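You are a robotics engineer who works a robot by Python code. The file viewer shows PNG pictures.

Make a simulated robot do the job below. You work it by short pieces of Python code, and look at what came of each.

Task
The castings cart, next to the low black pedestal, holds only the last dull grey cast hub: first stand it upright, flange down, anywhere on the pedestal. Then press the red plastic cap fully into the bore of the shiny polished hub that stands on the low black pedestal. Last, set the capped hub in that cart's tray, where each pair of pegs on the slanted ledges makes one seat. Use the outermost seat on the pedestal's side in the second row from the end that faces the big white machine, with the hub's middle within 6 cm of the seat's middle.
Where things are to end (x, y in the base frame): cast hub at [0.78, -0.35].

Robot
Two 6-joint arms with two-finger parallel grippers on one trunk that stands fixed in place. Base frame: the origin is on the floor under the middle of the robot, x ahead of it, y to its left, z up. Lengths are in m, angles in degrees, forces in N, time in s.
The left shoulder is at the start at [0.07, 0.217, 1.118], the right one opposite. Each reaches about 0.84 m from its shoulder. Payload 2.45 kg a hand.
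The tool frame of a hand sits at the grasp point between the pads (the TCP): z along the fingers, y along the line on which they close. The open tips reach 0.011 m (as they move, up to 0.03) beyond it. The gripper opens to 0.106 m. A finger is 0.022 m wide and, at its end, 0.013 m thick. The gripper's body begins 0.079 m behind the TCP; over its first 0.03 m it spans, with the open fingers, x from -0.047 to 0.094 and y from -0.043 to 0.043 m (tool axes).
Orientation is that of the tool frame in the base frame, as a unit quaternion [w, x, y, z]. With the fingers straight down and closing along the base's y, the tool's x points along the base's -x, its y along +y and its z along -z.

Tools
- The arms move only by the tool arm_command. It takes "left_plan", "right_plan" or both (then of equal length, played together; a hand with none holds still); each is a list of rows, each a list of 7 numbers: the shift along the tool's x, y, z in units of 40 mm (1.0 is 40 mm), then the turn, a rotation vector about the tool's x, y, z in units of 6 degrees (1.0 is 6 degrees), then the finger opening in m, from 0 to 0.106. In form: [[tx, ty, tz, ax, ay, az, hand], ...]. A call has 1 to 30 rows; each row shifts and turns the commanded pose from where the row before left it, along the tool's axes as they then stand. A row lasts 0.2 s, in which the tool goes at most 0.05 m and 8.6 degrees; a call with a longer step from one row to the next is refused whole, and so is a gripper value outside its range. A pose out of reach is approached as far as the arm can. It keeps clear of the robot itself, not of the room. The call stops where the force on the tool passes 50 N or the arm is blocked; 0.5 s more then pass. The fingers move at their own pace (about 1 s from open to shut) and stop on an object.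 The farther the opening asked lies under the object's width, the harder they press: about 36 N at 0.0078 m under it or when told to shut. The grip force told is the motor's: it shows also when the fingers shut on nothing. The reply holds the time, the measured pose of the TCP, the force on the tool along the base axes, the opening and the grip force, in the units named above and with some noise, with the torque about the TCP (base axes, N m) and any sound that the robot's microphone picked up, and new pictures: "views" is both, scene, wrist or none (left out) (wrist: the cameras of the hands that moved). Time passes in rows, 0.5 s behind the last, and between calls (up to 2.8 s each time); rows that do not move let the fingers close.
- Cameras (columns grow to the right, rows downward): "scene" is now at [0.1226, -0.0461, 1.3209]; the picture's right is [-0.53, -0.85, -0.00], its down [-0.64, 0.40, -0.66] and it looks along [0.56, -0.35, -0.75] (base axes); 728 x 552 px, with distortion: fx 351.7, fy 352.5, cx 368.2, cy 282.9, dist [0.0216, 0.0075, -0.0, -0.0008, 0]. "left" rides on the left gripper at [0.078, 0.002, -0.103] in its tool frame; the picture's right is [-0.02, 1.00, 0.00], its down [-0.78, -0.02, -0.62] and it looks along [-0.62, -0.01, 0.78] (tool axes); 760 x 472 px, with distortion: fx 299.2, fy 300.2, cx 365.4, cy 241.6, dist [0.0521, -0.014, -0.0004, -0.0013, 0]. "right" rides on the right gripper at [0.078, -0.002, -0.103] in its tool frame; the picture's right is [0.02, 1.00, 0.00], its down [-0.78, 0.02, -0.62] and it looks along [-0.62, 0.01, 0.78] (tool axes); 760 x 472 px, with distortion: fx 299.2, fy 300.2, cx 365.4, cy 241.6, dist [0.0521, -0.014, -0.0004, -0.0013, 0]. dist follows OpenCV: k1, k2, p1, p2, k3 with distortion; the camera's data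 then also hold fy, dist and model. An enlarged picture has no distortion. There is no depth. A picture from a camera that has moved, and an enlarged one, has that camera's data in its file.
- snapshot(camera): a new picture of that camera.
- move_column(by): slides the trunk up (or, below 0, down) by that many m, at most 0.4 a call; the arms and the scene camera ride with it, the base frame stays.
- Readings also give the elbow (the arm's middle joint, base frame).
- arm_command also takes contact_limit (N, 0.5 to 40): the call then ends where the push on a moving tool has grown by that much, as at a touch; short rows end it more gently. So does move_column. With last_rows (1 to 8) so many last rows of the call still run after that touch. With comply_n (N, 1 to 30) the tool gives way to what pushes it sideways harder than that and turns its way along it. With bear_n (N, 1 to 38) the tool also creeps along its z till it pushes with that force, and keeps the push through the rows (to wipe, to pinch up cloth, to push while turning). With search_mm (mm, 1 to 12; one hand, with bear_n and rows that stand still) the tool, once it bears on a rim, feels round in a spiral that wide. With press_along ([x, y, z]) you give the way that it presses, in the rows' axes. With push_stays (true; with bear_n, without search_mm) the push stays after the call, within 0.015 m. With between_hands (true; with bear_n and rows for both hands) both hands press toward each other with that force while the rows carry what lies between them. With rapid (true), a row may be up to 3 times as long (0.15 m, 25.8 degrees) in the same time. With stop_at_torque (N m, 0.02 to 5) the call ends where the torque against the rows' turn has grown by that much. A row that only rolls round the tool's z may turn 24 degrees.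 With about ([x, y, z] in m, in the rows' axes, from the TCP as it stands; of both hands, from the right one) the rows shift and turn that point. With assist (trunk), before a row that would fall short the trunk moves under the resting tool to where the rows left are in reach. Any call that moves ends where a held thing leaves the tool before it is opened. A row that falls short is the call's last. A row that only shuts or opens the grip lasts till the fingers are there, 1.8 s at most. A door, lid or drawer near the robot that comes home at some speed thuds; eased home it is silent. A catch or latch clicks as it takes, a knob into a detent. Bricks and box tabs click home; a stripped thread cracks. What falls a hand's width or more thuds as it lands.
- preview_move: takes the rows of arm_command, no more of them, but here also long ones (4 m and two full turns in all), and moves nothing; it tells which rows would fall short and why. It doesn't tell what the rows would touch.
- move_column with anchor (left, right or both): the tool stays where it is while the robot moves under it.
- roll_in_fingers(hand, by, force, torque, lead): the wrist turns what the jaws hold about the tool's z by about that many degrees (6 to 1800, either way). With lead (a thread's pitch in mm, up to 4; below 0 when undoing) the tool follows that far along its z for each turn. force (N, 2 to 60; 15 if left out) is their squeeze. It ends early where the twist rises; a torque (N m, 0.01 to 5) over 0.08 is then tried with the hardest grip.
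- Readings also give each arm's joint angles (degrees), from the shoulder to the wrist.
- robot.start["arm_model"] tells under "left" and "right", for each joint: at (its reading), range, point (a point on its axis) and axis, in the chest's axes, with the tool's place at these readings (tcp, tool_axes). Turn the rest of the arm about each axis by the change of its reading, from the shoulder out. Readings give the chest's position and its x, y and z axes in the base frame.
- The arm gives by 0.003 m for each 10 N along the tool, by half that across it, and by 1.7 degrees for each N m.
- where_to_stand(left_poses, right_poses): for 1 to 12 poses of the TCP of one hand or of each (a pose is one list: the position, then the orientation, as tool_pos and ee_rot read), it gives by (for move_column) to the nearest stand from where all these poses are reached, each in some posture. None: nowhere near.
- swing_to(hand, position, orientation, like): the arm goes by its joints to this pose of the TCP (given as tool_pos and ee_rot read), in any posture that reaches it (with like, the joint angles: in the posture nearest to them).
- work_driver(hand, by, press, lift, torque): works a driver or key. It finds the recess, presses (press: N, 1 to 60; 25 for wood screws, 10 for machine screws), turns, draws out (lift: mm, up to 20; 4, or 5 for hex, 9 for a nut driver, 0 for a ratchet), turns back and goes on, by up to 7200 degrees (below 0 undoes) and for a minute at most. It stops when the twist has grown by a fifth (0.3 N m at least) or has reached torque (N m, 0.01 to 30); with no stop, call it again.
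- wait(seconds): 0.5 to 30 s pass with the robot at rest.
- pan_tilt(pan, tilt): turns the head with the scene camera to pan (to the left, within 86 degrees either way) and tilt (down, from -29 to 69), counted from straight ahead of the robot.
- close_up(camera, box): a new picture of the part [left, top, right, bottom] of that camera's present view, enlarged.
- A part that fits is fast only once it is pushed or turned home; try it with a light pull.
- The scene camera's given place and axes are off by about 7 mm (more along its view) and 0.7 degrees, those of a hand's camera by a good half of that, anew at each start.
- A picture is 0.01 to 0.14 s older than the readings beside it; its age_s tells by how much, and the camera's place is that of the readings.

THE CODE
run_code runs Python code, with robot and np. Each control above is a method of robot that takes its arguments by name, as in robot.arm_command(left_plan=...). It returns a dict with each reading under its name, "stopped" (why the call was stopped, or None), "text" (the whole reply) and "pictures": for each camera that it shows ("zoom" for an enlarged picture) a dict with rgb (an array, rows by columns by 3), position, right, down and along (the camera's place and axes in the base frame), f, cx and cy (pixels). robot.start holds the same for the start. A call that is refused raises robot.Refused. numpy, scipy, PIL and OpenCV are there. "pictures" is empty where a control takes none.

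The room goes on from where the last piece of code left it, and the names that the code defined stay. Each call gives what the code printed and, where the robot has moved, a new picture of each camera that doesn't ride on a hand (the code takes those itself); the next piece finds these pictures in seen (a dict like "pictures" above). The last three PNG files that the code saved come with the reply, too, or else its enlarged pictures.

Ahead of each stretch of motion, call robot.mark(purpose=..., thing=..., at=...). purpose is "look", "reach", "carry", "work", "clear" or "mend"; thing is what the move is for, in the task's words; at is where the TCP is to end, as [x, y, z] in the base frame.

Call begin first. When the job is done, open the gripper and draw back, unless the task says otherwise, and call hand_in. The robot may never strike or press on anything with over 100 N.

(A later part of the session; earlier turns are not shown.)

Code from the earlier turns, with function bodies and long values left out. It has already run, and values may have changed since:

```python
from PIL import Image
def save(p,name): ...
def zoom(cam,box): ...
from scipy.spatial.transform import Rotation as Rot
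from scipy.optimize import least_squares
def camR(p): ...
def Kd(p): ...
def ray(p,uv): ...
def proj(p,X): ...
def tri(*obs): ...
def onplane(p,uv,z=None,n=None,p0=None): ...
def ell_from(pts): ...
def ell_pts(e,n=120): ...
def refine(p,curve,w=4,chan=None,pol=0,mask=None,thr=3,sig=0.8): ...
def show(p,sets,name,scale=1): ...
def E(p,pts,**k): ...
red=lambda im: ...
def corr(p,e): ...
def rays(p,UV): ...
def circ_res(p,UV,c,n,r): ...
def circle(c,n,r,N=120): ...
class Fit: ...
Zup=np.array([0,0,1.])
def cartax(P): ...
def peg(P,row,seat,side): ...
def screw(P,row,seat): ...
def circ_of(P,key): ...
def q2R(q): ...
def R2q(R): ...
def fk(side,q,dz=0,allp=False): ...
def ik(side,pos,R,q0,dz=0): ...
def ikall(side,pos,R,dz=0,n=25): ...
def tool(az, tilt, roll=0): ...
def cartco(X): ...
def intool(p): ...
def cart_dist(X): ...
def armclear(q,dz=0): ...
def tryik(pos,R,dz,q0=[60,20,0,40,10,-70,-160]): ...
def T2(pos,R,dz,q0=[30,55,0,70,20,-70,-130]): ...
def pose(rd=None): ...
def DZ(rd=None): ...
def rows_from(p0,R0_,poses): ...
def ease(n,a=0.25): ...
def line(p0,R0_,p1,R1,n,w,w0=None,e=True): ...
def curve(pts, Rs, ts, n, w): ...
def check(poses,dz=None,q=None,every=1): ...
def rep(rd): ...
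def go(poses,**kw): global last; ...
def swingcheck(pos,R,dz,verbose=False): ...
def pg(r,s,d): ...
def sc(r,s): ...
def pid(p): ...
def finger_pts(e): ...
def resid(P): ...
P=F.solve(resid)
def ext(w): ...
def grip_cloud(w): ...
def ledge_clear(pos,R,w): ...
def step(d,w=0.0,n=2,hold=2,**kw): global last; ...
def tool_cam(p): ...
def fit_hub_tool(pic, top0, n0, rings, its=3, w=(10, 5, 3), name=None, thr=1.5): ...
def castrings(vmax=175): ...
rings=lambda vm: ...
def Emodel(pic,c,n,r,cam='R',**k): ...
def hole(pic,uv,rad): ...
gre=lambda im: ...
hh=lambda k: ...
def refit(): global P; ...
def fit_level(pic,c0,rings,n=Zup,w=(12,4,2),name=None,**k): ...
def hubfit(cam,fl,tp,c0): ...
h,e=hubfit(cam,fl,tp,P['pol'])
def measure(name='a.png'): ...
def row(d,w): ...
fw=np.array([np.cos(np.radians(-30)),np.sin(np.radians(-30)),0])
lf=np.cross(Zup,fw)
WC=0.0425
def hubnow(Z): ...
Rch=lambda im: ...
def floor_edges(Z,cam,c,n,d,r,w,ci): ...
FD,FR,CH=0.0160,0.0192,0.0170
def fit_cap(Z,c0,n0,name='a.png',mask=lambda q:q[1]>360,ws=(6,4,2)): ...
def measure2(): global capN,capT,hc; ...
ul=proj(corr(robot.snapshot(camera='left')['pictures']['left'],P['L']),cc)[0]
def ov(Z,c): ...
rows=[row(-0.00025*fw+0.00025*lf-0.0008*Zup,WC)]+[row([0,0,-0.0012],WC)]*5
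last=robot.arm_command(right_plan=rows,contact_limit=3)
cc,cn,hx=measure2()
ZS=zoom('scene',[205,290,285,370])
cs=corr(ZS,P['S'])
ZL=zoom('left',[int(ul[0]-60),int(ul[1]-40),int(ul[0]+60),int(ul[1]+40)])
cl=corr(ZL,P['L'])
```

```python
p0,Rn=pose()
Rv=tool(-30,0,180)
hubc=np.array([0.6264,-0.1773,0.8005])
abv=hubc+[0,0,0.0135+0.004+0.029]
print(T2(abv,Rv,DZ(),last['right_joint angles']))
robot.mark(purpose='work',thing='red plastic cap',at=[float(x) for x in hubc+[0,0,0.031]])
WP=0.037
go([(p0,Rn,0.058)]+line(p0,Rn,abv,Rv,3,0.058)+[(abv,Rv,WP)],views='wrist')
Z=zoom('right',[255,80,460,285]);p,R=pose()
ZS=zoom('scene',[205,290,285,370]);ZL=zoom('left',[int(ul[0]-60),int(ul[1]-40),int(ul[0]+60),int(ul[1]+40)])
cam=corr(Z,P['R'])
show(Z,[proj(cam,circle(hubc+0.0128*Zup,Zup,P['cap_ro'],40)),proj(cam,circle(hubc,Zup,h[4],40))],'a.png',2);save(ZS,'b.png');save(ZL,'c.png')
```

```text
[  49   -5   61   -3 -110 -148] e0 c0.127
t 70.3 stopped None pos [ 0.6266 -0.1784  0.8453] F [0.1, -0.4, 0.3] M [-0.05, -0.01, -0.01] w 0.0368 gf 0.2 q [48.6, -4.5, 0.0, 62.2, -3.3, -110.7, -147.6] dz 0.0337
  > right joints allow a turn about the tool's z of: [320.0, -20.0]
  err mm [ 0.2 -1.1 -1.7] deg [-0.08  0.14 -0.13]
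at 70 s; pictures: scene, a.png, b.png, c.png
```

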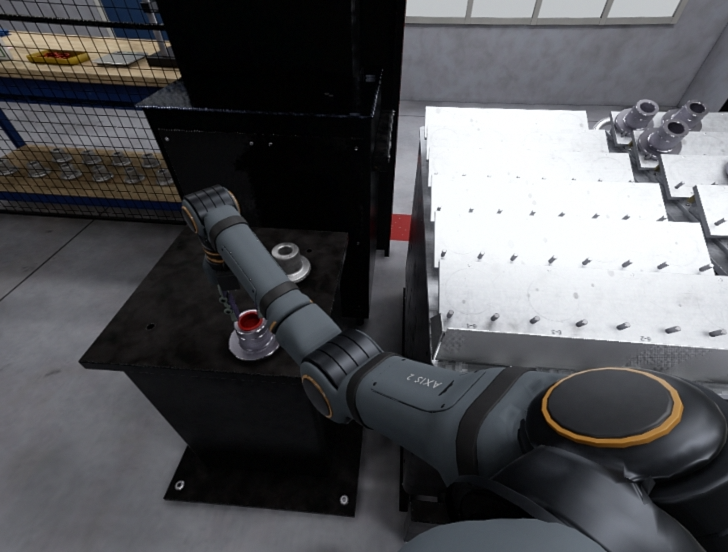

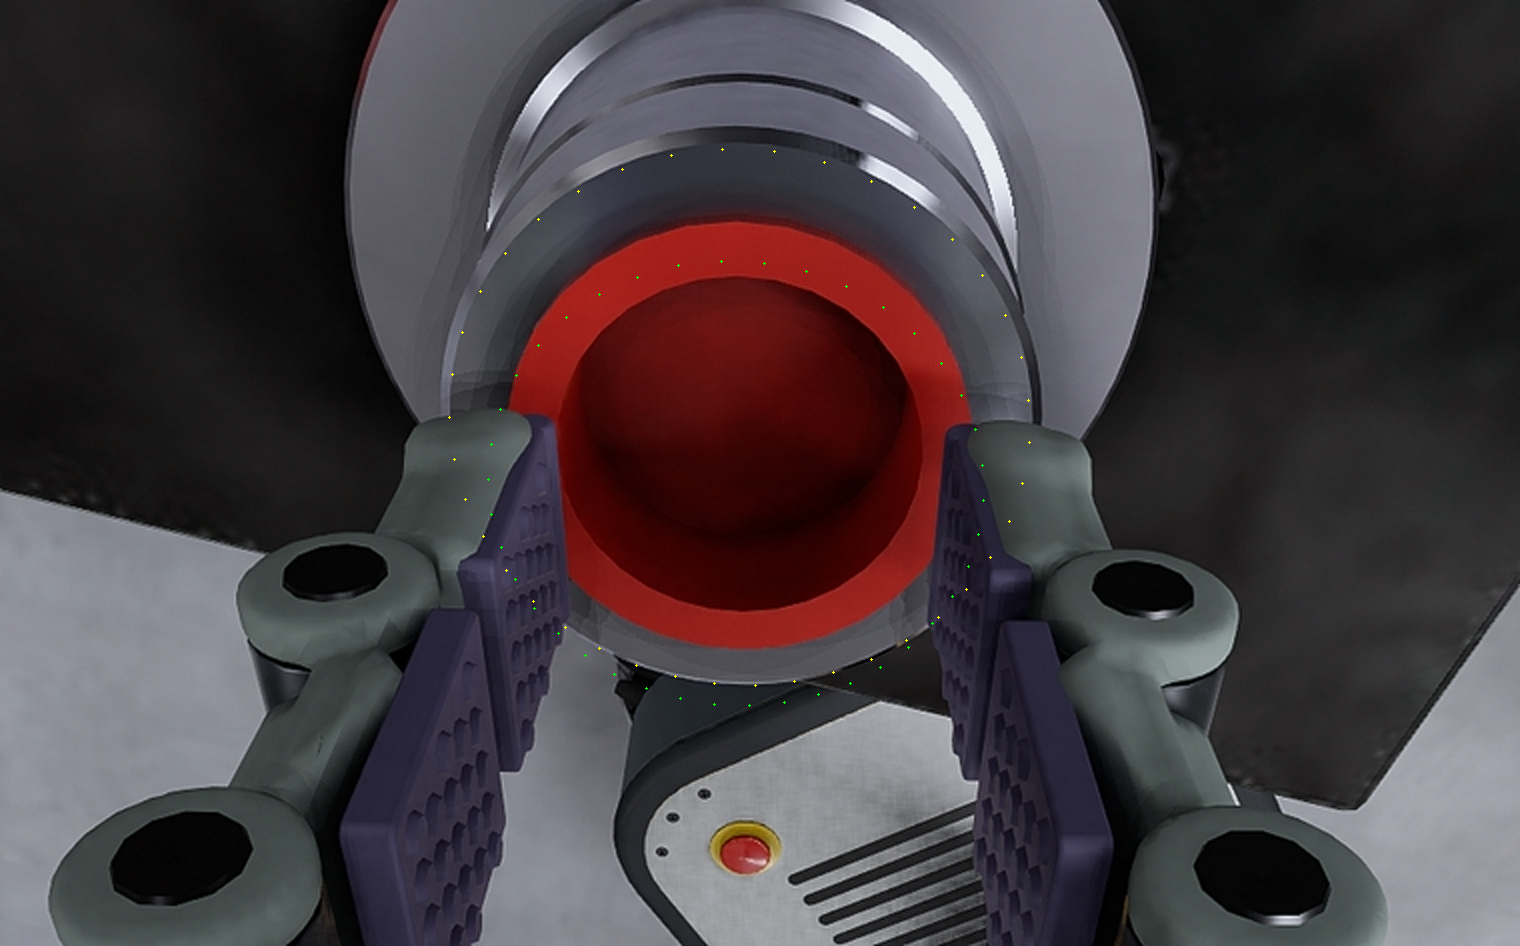

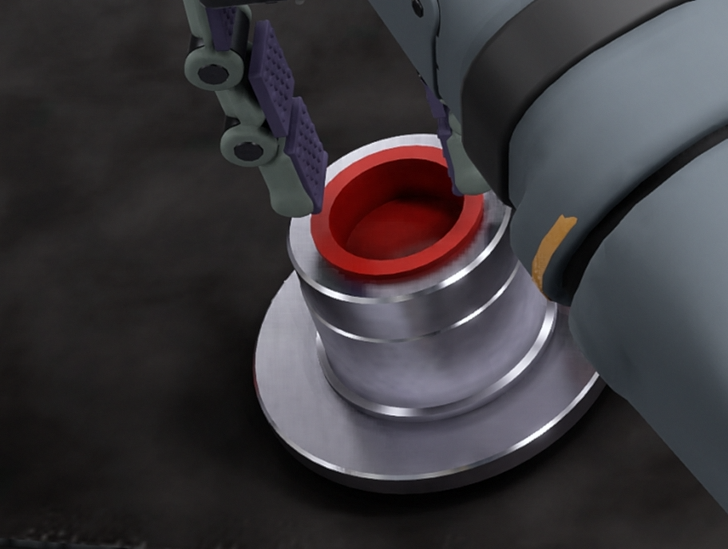

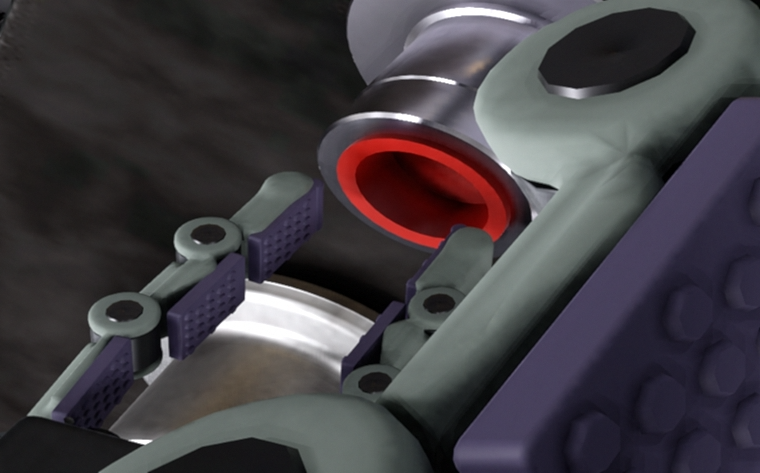

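```python
def cap_height(Z,cam,name=None,z0=0.004,side=False):
    # concentric fit of hub top edge and cap rim in one picture: returns hub centre and cap top height
    x=np.r_[hubc,z0]
    for w in (8,4,2):
        ei=refine(Z,proj(cam,circle(x[:3]+x[3]*Zup,Zup,P['cap_ri'],200)),w=w,pol=1,chan=Rch,thr=2.5)
        ei=np.array([q for q in ei if Z['rgb'][int(q[1]),int(q[0]),0]>1.8*Z['rgb'][int(q[1]),int(q[0]),2]])
        et=refine(Z,proj(cam,circle(x[:3],Zup,h[4],200)),w=min(w,5),thr=3,mask=lambda q:(q[1]<200 or q[1]>315))
        s=least_squares(lambda x:np.r_[np.r_[circ_res(cam,ei,x[:3]+x[3]*Zup,Zup,P['cap_ri']),circ_res(cam,et,x[:3],Zup,h[4])]*cam['f'],(x[2]-hubc[2])/0.001],x,loss='cauchy',f_scale=.7,x_scale=.01);x=s.x
    if name: show(Z,[ei,et],name,2)
    return x
x=cap_height(Z,cam,'a.png');print(x,'hub in tool',R.T@(x[:3]-p))
ZS_before=ZS;ZL_before=ZL
p,R=pose();dxy=(x[:3]-p)*[1,1,0];print(dxy)
rows=[row(dxy*0.8-0.005*Zup,WP)]+[row([0,0,-0.004],WP)]*1+[row([0,0,-0.002],WP)]*12
last=robot.arm_command(right_plan=rows,contact_limit=30);rep(last)
print('tip above hub top',pose()[0][2]-0.029-hubc[2])
ZS=zoom('scene',[205,290,285,370]);ZL=zoom('left',[int(ul[0]-60),int(ul[1]-40),int(ul[0]+60),int(ul[1]+40)]);save(ZS,'b.png');save(ZL,'c.png')
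```

```text
[ 0.6268 -0.1776  0.8007  0.0023] hub in tool [-0.0001 -0.0009  0.0446]
[ 0.0002  0.0008 -0.    ]
t 73.8 stopped stopped in row 14 (right hand): the force on the tool changed by as much as was asked; the commanded pose now lies on the row's line, as far along as the tool got pos [ 0.6275 -0.1781  0.8331] F [-1.6, 0.0, 5.2] M [0.01, 0.05, 0.03] w 0.0368 gf 0.0 q [48.2, -4.5, 0.0, 60.3, -3.1, -108.6, -147.5] dz 0.0329
  > right joints allow a turn about the tool's z of: [320.0, -20.0]
  > heard: snap
  > stopped in row 14 (right hand): the force on the tool changed by as much as was asked; the commanded pose now lies on the row's line, as far along as the tool got
tip above hub top 0.0035999999999999366
at 74 s; pictures: scene, a.png, b.png, c.png
```

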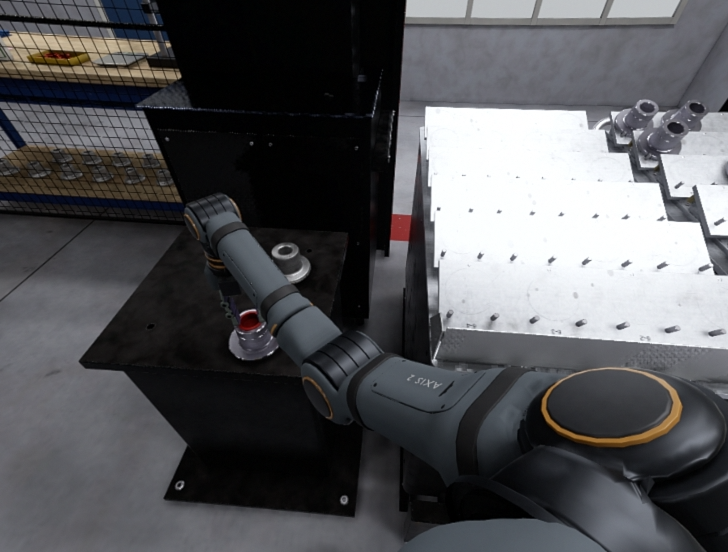

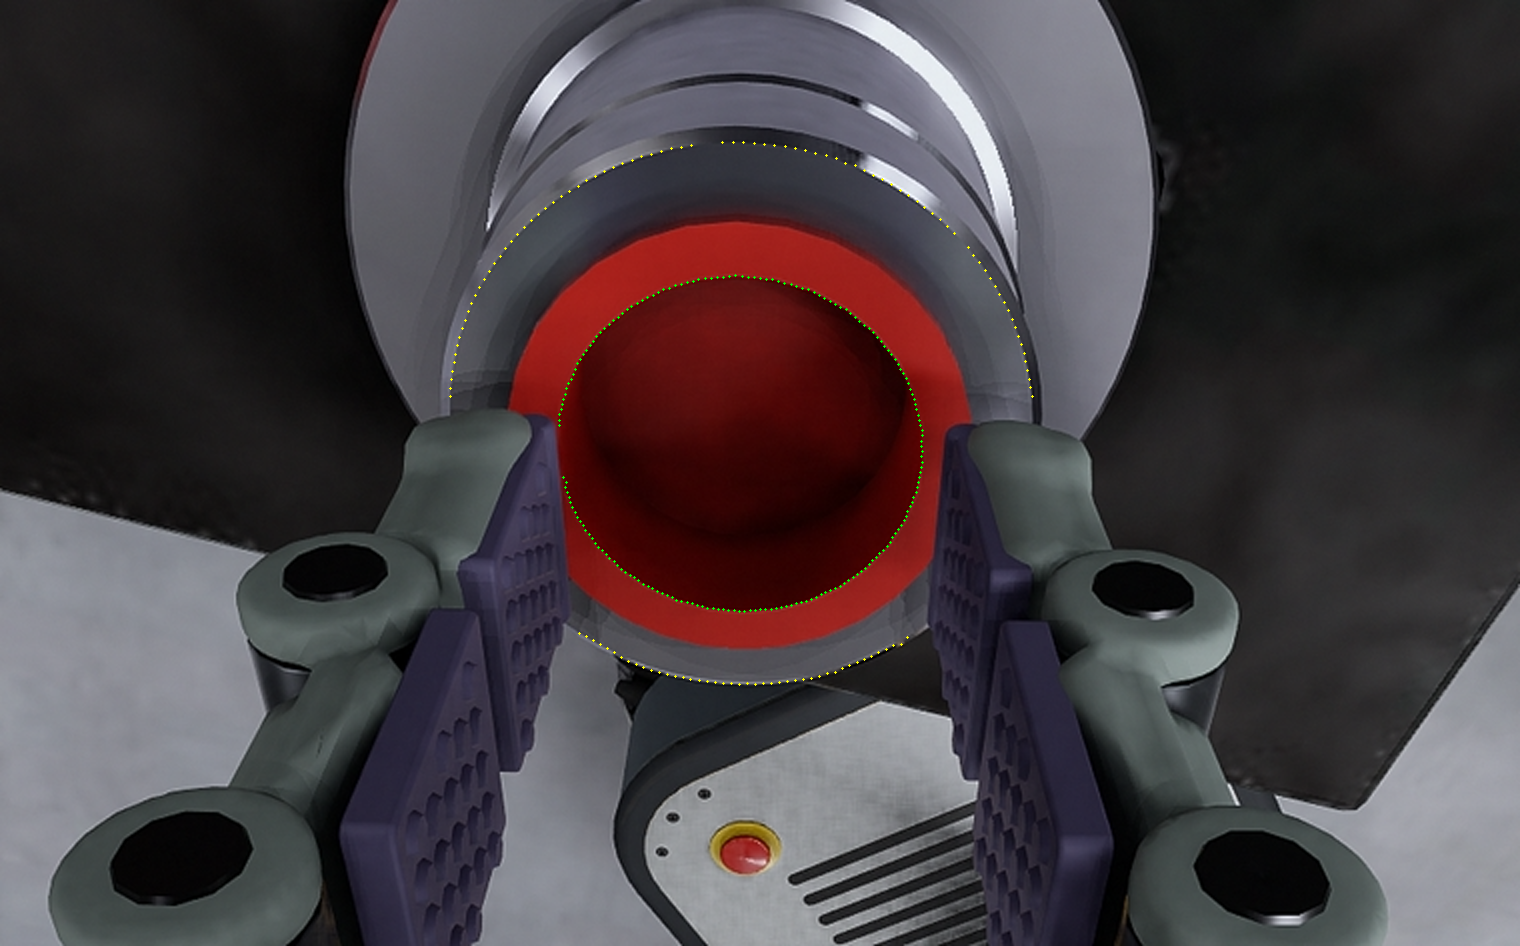

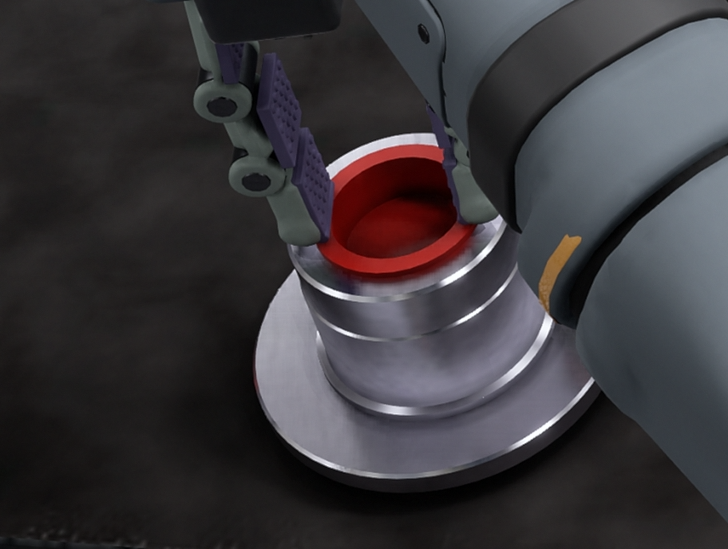

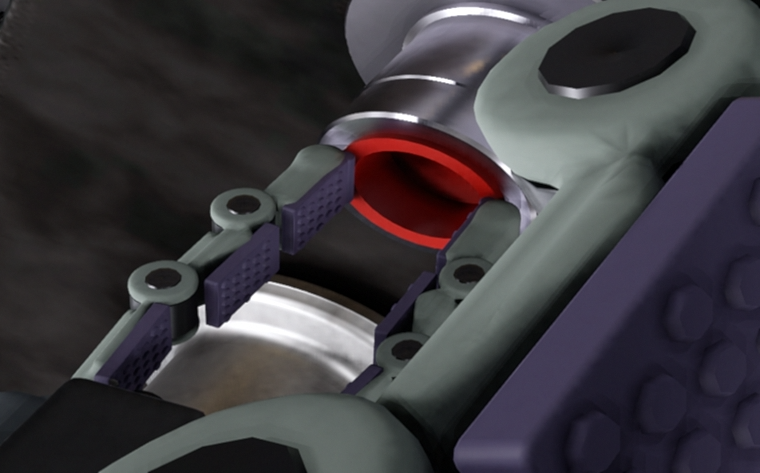

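```python
f_,rt_,n_,up_=cartax(P);RL=np.c_[up_,-rt_,n_]
PH=0.0715
seat_top=P['peg0']-P['rowp']*f_+0.0467*up_+(PH-0.0215)*n_
print('seat top',seat_top)
def grasp_off(al,depth=0.033):   # hub top in the tool frame, for the axis through the pad's middle
    nt=np.array([np.sin(np.radians(al)),0,-np.cos(np.radians(al))])
    return np.array([0,0,0.0125])+depth*nt,nt
for al in (10,18):
  for beta in (-60,-75,-90):
    Rs=RL@tool(beta,al,180);tt,nt=grasp_off(al);ps=seat_top-Rs@tt
    print(al,beta,'clear',[ (round(float(c[0]),3),c[1][:2]) for c in (ledge_clear(ps,Rs,.069),ledge_clear(ps,Rs,.09))])
    for dz in (0.22,0.3):
        print('    ',dz,T2(ps,Rs,dz,[0,50,0,85,15,-80,-50]),'| pre',T2(ps+0.05*n_,Rs,dz,[0,50,0,85,15,-80,-50]),'| back',T2(ps+0.09*n_-0.08*rt_,Rs,dz,[0,50,0,85,15,-80,-50]))
```

```text
seat top [ 0.4287 -0.5785  0.9814]
10 -60 clear [(0.01, ('peg', 5)), (0.009, ('peg', 5))]
     0.22 [-16  70  98  37 -68 -56] e0 c0.069 | pre [-25  90 104  49 -65 -42] e15 c0.109 | back [  0  59 110  30 -93 -59] e0 c0.154
     0.3 [ -9  50  87  21 -65 -66] e0 c0.069 | pre [-18  64  99  30 -67 -55] e0 c0.114 | back [ -3  47 103  17 -86 -64] e0 c0.154
10 -75 clear [(0.011, ('peg', 5)), (0.014, ('peg', 5))]
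     0.22 [-12  67  96  37 -72 -45] e0 c0.071 | pre [-24  90 103  52 -66 -30] e10 c0.113 | back [  3  56 109  30 -97 -47] e0 c0.157
     0.3 [ -6  50  85  23 -68 -54] e0 c0.071 | pre [-15  62  97  31 -71 -44] e0 c0.117 | back [  0  45 102  18 -89 -51] e0 c0.157
10 -90 clear [(0.021, ('peg', 5)), (0.019, ('ledge', 6))]
     0.22 [ -9  65  94  38 -75 -34] e0 c0.074 | pre [-23  90 102  56 -67 -18] e7 c0.117 | back [  6  55 107  30 -99 -35] e0 c0.160
     0.3 [ -4  49  83  24 -70 -42] e0 c0.074 | pre [-13  61  95  33 -73 -32] e0 c0.119 | back [  2  45 100  20 -91 -38] e0 c0.160
18 -60 clear [(0.011, ('peg', 5)), (0.011, ('peg', 5))]
     0.22 [-10  58  98  20 -79 -59] e0 c0.061 | pre [-22  82 108  37 -75 -42] e0 c0.106 | back [   4   46  110   11 -102  -67] e0 c0.150
     0.3 [ -6  44  86   7 -71 -65] e0 c0.061 | pre [-12  53  98  15 -77 -58] e0 c0.106 | back [  1  37 102   1 -91 -68] e0 c0.150
18 -75 clear [(0.011, ('peg', 5)), (0.014, ('ledge', 6))]
     0.22 [ -4  55  95  21 -84 -50] e0 c0.065 | pre [-12  71 105  34 -85 -39] e0 c0.110 | back [   9   44  106   11 -106  -56] e0 c0.156
     0.3 [ -1  43  83   9 -75 -54] e0 c0.065 | pre [ -8  51  96  17 -82 -48] e0 c0.110 | back [  5  36  99   3 -96 -56] e0 c0.156
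18 -90 clear [(0.021, ('peg', 5)), (0.019, ('ledge', 6))]
     0.22 [  0  53  92  23 -88 -39] e0 c0.070 | pre [ -6  66 101  35 -90 -30] e0 c0.115 | back [  12   43  103   13 -110  -43] e0 c0.160
     0.3 [  2  42  80  12 -79 -43] e0 c0.070 | pre [ -4  50  93  20 -85 -37] e0 c0.115 | back [  8  36  96   6 -99 -43] e0 c0.160
at 74 s; pictures: none, as the robot has not moved
```

```python
AL=14
tt,nt=grasp_off(AL)
Rq=tool(-42,AL,180)
hubc=np.array([0.6266,-0.1775,0.8005])
Gp=hubc-Rq@tt
p0,Rn=pose()
print(Gp,T2(Gp,Rq,DZ(),last['right_joint angles']))
robot.mark(purpose='reach',thing='capped polished hub',at=[float(x) for x in Gp])
path=[(p0+[0,0,0.004],Rn,WP),(p0+[0,0,0.004],Rn,0.092)]+line(p0+[0,0,0.004],Rn,Gp,Rq,5,0.092)
go(path,views='wrist')
Z=zoom('right',[225,50,495,320]);p,R=pose();cam=corr(Z,P['R'])
def fit_pol(Z,top0,n0,name='a.png',ws=(8,4,2),free=True,midmask=(200,300)):
    cam=corr(Z,P['R']);a=np.cross(n0,[0,1.,0]);a/=np.linalg.norm(a);b=np.cross(n0,a)
    nn=lambda x:(n0+x[3]*a+x[4]*b)/np.linalg.norm(n0+x[3]*a+x[4]*b)
    x=np.r_[top0,0,0]
    for w in ws:
        n=nn(x)
        ei=refine(Z,proj(cam,circle(x[:3]+0.0023*n,n,P['cap_ri'],160)),w=w,pol=1,chan=Rch,thr=2)
        eo=refine(Z,proj(cam,circle(x[:3]+0.0020*n,n,P['cap_ro'],160)),w=w,pol=-1,chan=red,thr=3)
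        ef=refine(Z,proj(cam,circle(x[:3]-0.0553*n,n,h[3],160)),w=min(w,6),thr=3,mask=lambda q:q[1]<midmask[0])
        def f(x):
            n=nn(x);return np.r_[np.r_[circ_res(cam,ei,x[:3]+0.0023*n,n,P['cap_ri']),circ_res(cam,eo,x[:3]+0.002*n,n,P['cap_ro']),circ_res(cam,ef,x[:3]-0.0553*n,n,h[3])]*cam['f'],x[3:]*(1 if free else 1e4)]
        s=least_squares(f,x,loss='cauchy',f_scale=1,x_scale=[.01]*3+[.2]*2);x=s.x
    n=nn(x)
    show(Z,[ei,eo,ef,proj(cam,circle(x[:3],n,h[4],40)),proj(cam,circle(x[:3]-0.0553*n,n,h[3],40))],name,2)
    return x[:3],n,round(float(np.median(np.abs(s.fun))),2)
tp_,np_,e=fit_pol(Z,hubc,Zup);print(tp_,np_,e,'in tool',R.T@(tp_-p),'wanted',tt)
```

```text
[ 0.6244 -0.1755  0.7796] [  36  -10   69  -18  -95 -136] e0 c0.126
t 76.3 stopped None pos [ 0.6238 -0.1742  0.7768] F [0.5, 0.0, 0.2] M [0.0, 0.01, 0.05] w 0.0916 gf 0.0 q [35.7, -10.2, 0.0, 69.5, -18.9, -95.4, -136.2] dz 0.0334
  > right joints allow a turn about the tool's z of: [300.0, -30.0]
  err mm [-0.6  1.3 -2.8] deg [-0.3  -0.03  0.07]
[ 0.6264 -0.1778  0.7989] [-0.0046  0.0013  1.    ] 0.24 in tool [ 0.0096  0.001  -0.0203] wanted [ 0.008   0.     -0.0195]
at 76 s; pictures: scene, a.png
```

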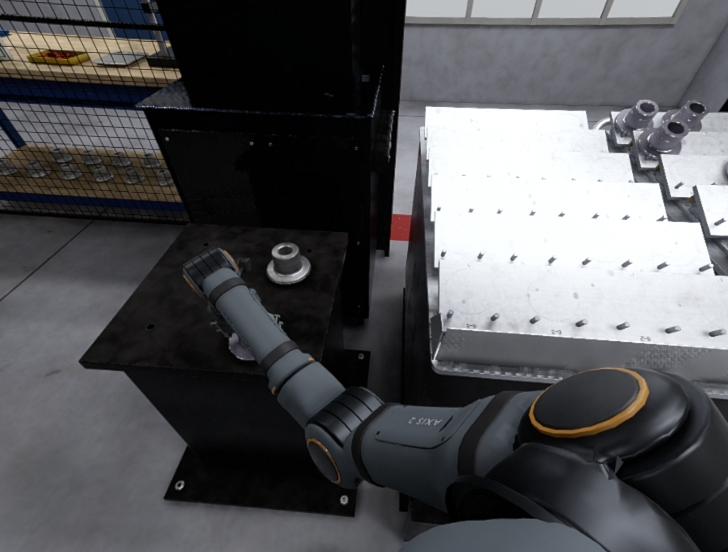

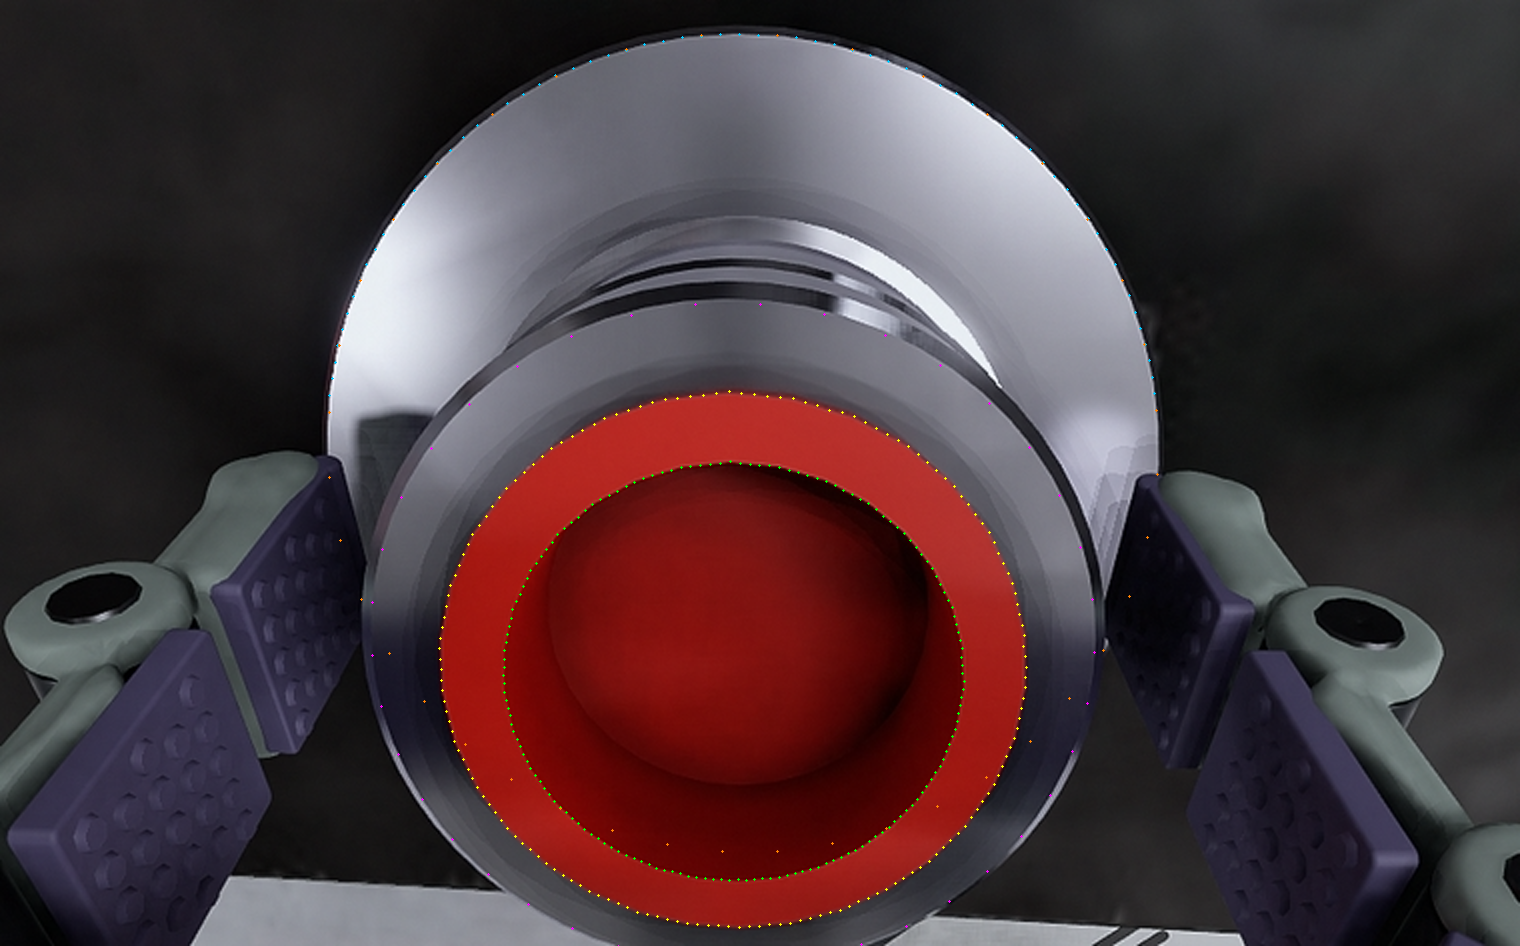

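```python
p,R=pose()
last=robot.arm_command(right_plan=[row(0.001*R[:,0]+0.0007*R[:,1]+0.0018*Zup,0.08),[0,0,0,0,0,0,0.0]]);rep(last)
Z=zoom('right',[225,50,495,320]);p,R=pose()
tp_,np_,e=fit_pol(Z,hubc,Zup,name='b.png');tA=R.T@(tp_-p);nA=R.T@np_;print(tA,nA,e)
Rs=RL@tool(-90,AL,180);ps=seat_top-Rs@tA
robot.mark(purpose='carry',thing='capped polished hub',at=[float(x) for x in ps])
last=robot.arm_command(right_plan=[row([0,0,d],0.0) for d in (0.003,0.004,0.005,0.008,0.005)]+[[0,0,0,0,0,0,0.0]]*2);rep(last)
Z=zoom('right',[225,50,495,320]);p,R=pose()
tp_,np_,e=fit_pol(Z,p+R@tA,R@nA);tB=R.T@(tp_-p);nB=R.T@np_;print(tB,nB,e,tp_,np_)
```

```text
t 77.5 stopped None pos [ 0.6249 -0.1759  0.7779] F [0.9, 1.8, 1.6] M [-0.17, 0.23, -0.12] w 0.067 gf 35.8 q [35.7, -9.9, 0.0, 69.9, -18.4, -95.5, -136.4] dz 0.0334
  > right joints allow a turn about the tool's z of: [300.0, -30.0]
[ 0.0066 -0.     -0.0209] [ 0.2367  0.0025 -0.9716] 0.24
t 79.8 stopped None pos [ 0.6235 -0.176   0.8029] F [-0.2, 0.5, -17.9] M [0.02, 0.03, 0.01] w 0.067 gf 35.3 q [36.5, -10.4, 0.0, 73.4, -19.0, -99.8, -137.5] dz 0.0332
  > right joints allow a turn about the tool's z of: [310.0, -30.0]
[ 0.0081  0.0003 -0.0216] [ 0.2362  0.0032 -0.9717] 0.23 [ 0.6253 -0.1779  0.8258] [-0.0039  0.0036  1.    ]
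at 80 s; pictures: scene, b.png, a.png
```

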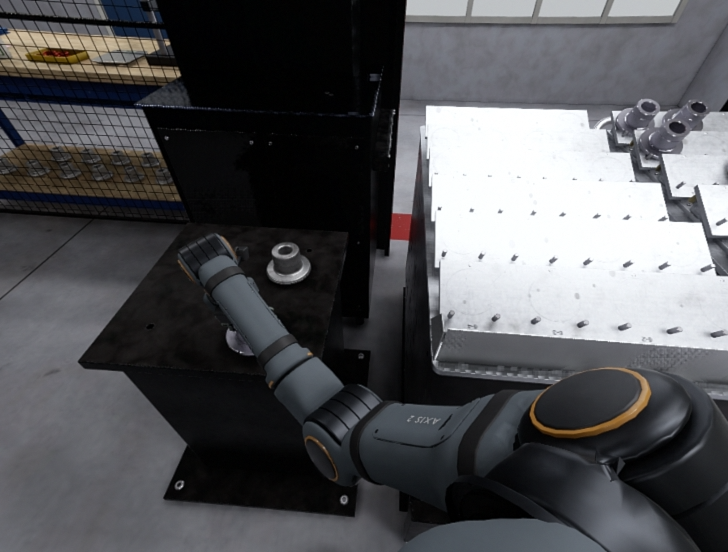

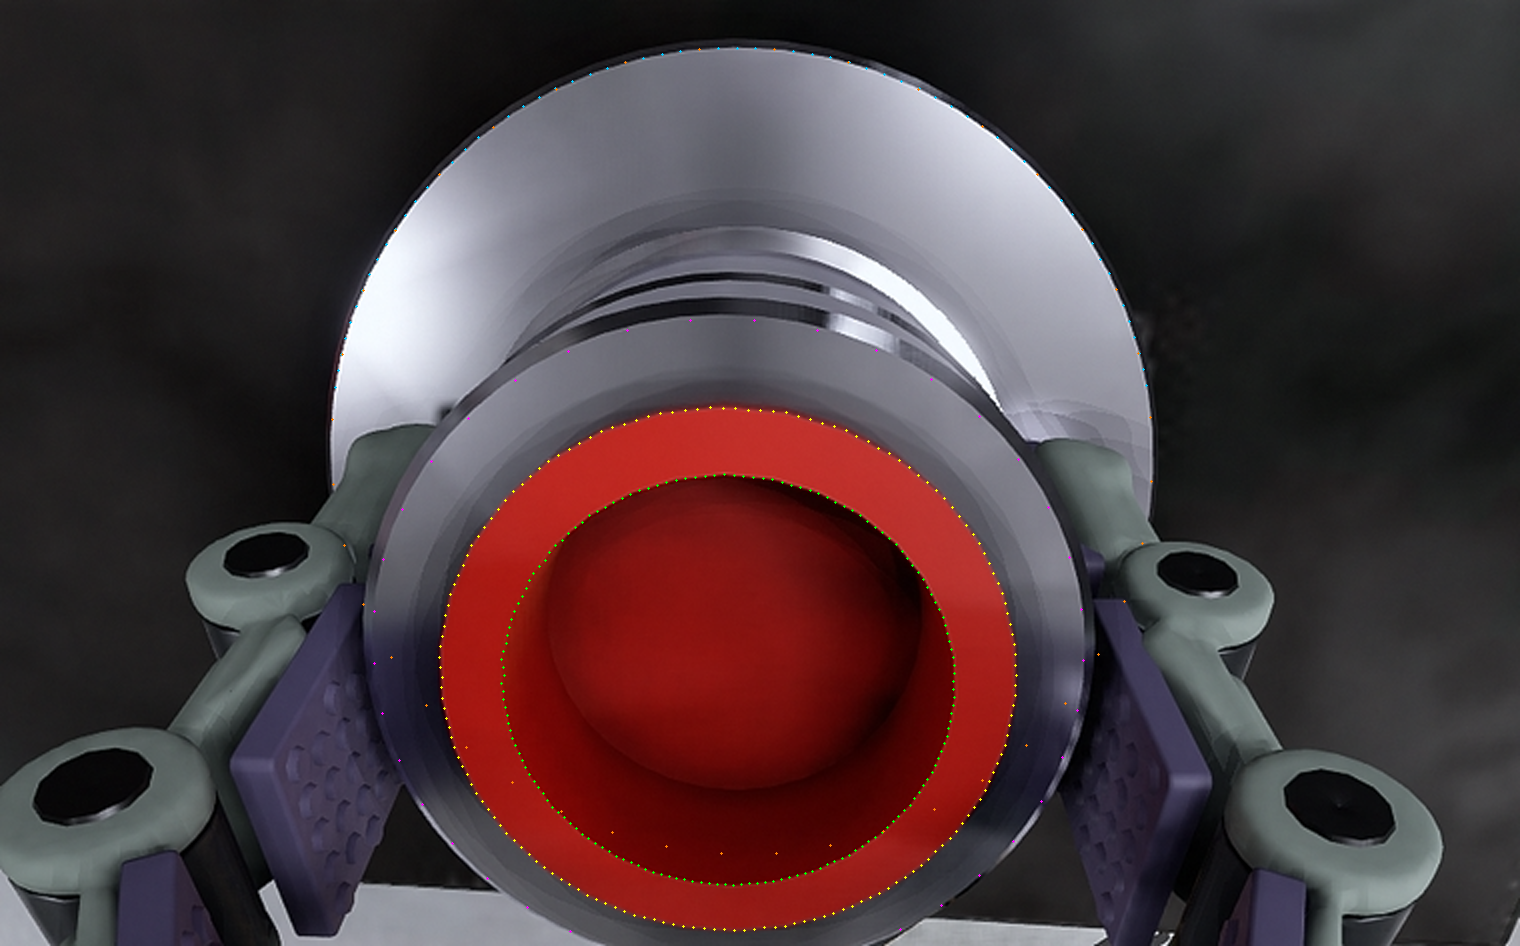

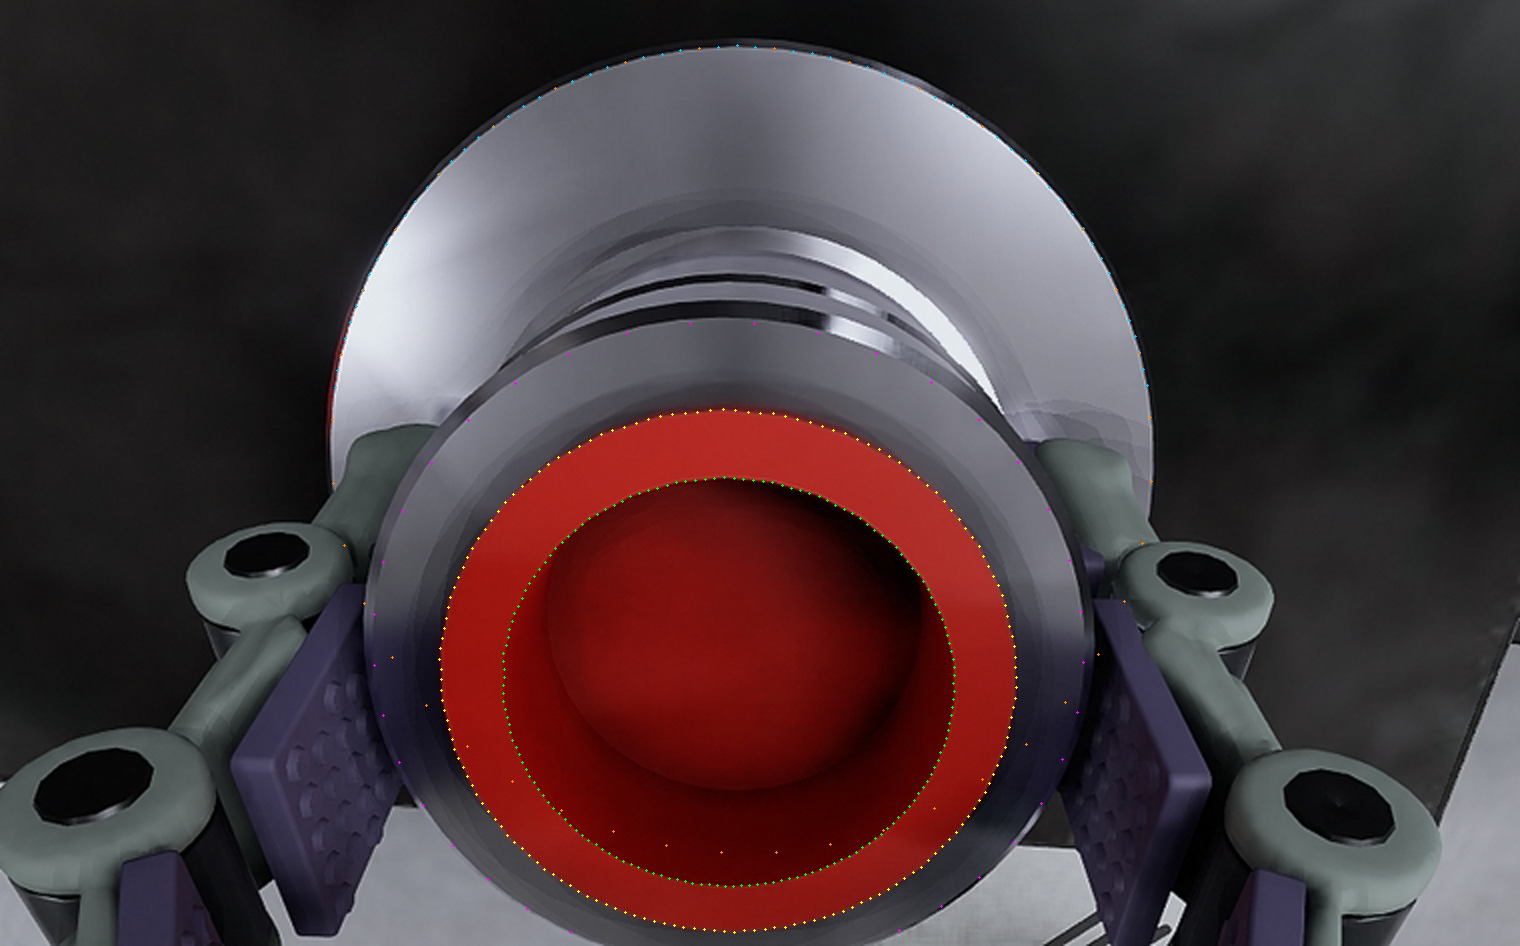

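```python
tH=(tA+tB)/2;nH=(nA+nB)/2;nH/=np.linalg.norm(nH)
ax=np.cross(Rs@nH,n_);Rs=Rot.from_rotvec(ax).as_matrix()@Rs
ps=seat_top-Rs@tH
pre=ps+0.035*n_+0.006*up_
def hub_cloud(p,R):
    t=p+R@tH;n=R@nH;return np.vstack([circle(t-PH*n,n,0.057,24),circle(t-0.055*n,n,0.057,24)])
def cloud_clear(X):
    best=9
    for row_ in range(2,7):
        L=(X-(P['peg0']+(4-row_)*P['rowp']*f_))@RL
        best=min(best,np.linalg.norm(np.maximum(np.maximum(np.array([-.03,-.5,-.032])-L,L-np.array([.107,.055,-.022])),0),axis=1).min())
        for s in (3,4):
            for sd in (-1,1): best=min(best,np.linalg.norm(X-peg(P,row_,s,sd),axis=1).min()-.005)
    return round(float(best),3)
def carry_path(p0,Rn): return curve([p0,ps+0.085*n_-0.14*rt_+0.03*up_,ps+0.07*n_+0.008*up_-0.01*rt_,pre],[Rn,Rs,Rs],[0,0.88,1],22,0.0)
p0,Rn=pose();p0=p0+[0,0,0.257]
path=carry_path(p0,Rn)
check(path,0.29,every=2)
print([cloud_clear(hub_cloud(p,R)) for p,R,w in path])
print(np.abs(np.array(rows_from(p0,Rn,path)))[:,:6].max(0),np.linalg.norm(np.array(rows_from(p0,Rn,path))[:,3:6],axis=1).max()*6)
```

```text
0 [ 0.623 -0.18   1.06 ] [  37  -10   72  -19  -99 -137] e0 [0.282 0.292 0.378]
2 [ 0.621 -0.203  1.06 ] [  36   -7   74  -17  -99 -133] e0 [0.271 0.281 0.362]
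4 [ 0.615 -0.247  1.06 ] [  34   -2   78  -15  -99 -125] e0 [0.249 0.259 0.332]
6 [ 0.603 -0.304  1.059] [  31    5   82  -10  -99 -115] e0 [0.226 0.236 0.295]
8 [ 0.587 -0.36   1.057] [  27   13   85   -5  -98 -103] e0 [0.211 0.221 0.258]
10 [ 0.565 -0.414  1.055] [ 23  21  87   0 -97 -90] e0 [0.206 0.216 0.223]
12 [ 0.538 -0.465  1.052] [ 19  30  89   7 -95 -76] e0 [0.21  0.219 0.192]
14 [ 0.499 -0.507  1.047] [ 11  40  93  15 -93 -60] e0 [0.224 0.226 0.167]
16 [ 0.45  -0.539  1.039] [  0  52  98  25 -89 -40] e0 [0.258 0.232 0.15 ]
18 [ 0.428 -0.567  1.02 ] [ -7  58  96  30 -82 -34] e0 [0.282 0.214 0.13 ]
20 [ 0.43  -0.576  0.999] [ -6  55  92  27 -79 -37] e0 [0.268 0.192 0.109]
21 [ 0.43  -0.577  0.995] [ -5  54  91  26 -79 -37] e0 [0.265 0.189 0.105]
[0.32, 0.313, 0.302, 0.286, 0.265, 0.242, 0.219, 0.196, 0.174, 0.153, 0.133, 0.114, 0.096, 0.082, 0.067, 0.055, 0.046, 0.04, 0.035, 0.023, 0.014, 0.011]
[0.6571 0.5017 0.418  0.035  0.2221 1.0464] 6.4215962878246104
at 80 s; pictures: none, as the robot has not moved
```

```python
last=robot.move_column(by=0.257);rep(last)
Z=zoom('right',[225,50,495,320]);p0,Rn=pose()
tp_,np_,e=fit_pol(Z,p0+Rn@tH,Rn@nH,name='b.png');tC=Rn.T@(tp_-p0);print(tC,Rn.T@np_,e)
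if np.linalg.norm(tC-tH)<0.003 and last['right_force'][2]<-14:
    path=carry_path(p0,Rn)
    pv=robot.preview_move(right_plan=rows_from(p0,Rn,path))['text'];print(pv)
    if 'every row is in reach' in pv:
        go(path,views='wrist')
        R20=last['pictures']['right'];c20=corr(R20,P['R']);p,R=pose()
        pts=[peg(P,r_,s,d) for r_ in (4,5,6) for s in (2,3,4) for d in (-1,1)]+[screw(P,r_,s) for r_ in (4,5,6) for s in (2,3,4)]
        show(R20,[proj(c20,pts)],'a.png',2)
```

```text
t 83.4 stopped None pos [ 0.624  -0.1762  1.0594] F [1.1, -1.2, -17.6] M [0.05, 0.04, 0.01] w 0.067 gf 35.6 q [36.3, -10.5, 0.0, 73.7, -19.1, -99.9, -137.6] dz 0.2892
[ 0.0068 -0.0008 -0.0202] [ 0.2354 -0.0025 -0.9719] 0.22
every row is in reach
t 89.0 stopped None pos [ 0.4294 -0.5775  0.9977] F [-0.4, -0.1, -17.9] M [0.18, 0.09, 0.0] w 0.067 gf 35.5 q [-7.2, 56.2, 0.0, 93.0, 27.5, -79.1, -35.4] dz 0.2892
  > right joints allow a turn about the tool's z of: [200.0, -130.0]
  err mm [-0.8 -0.3  2.3] deg [-0.21  0.01  0.06]
at 89 s; pictures: scene, b.png, a.png
```

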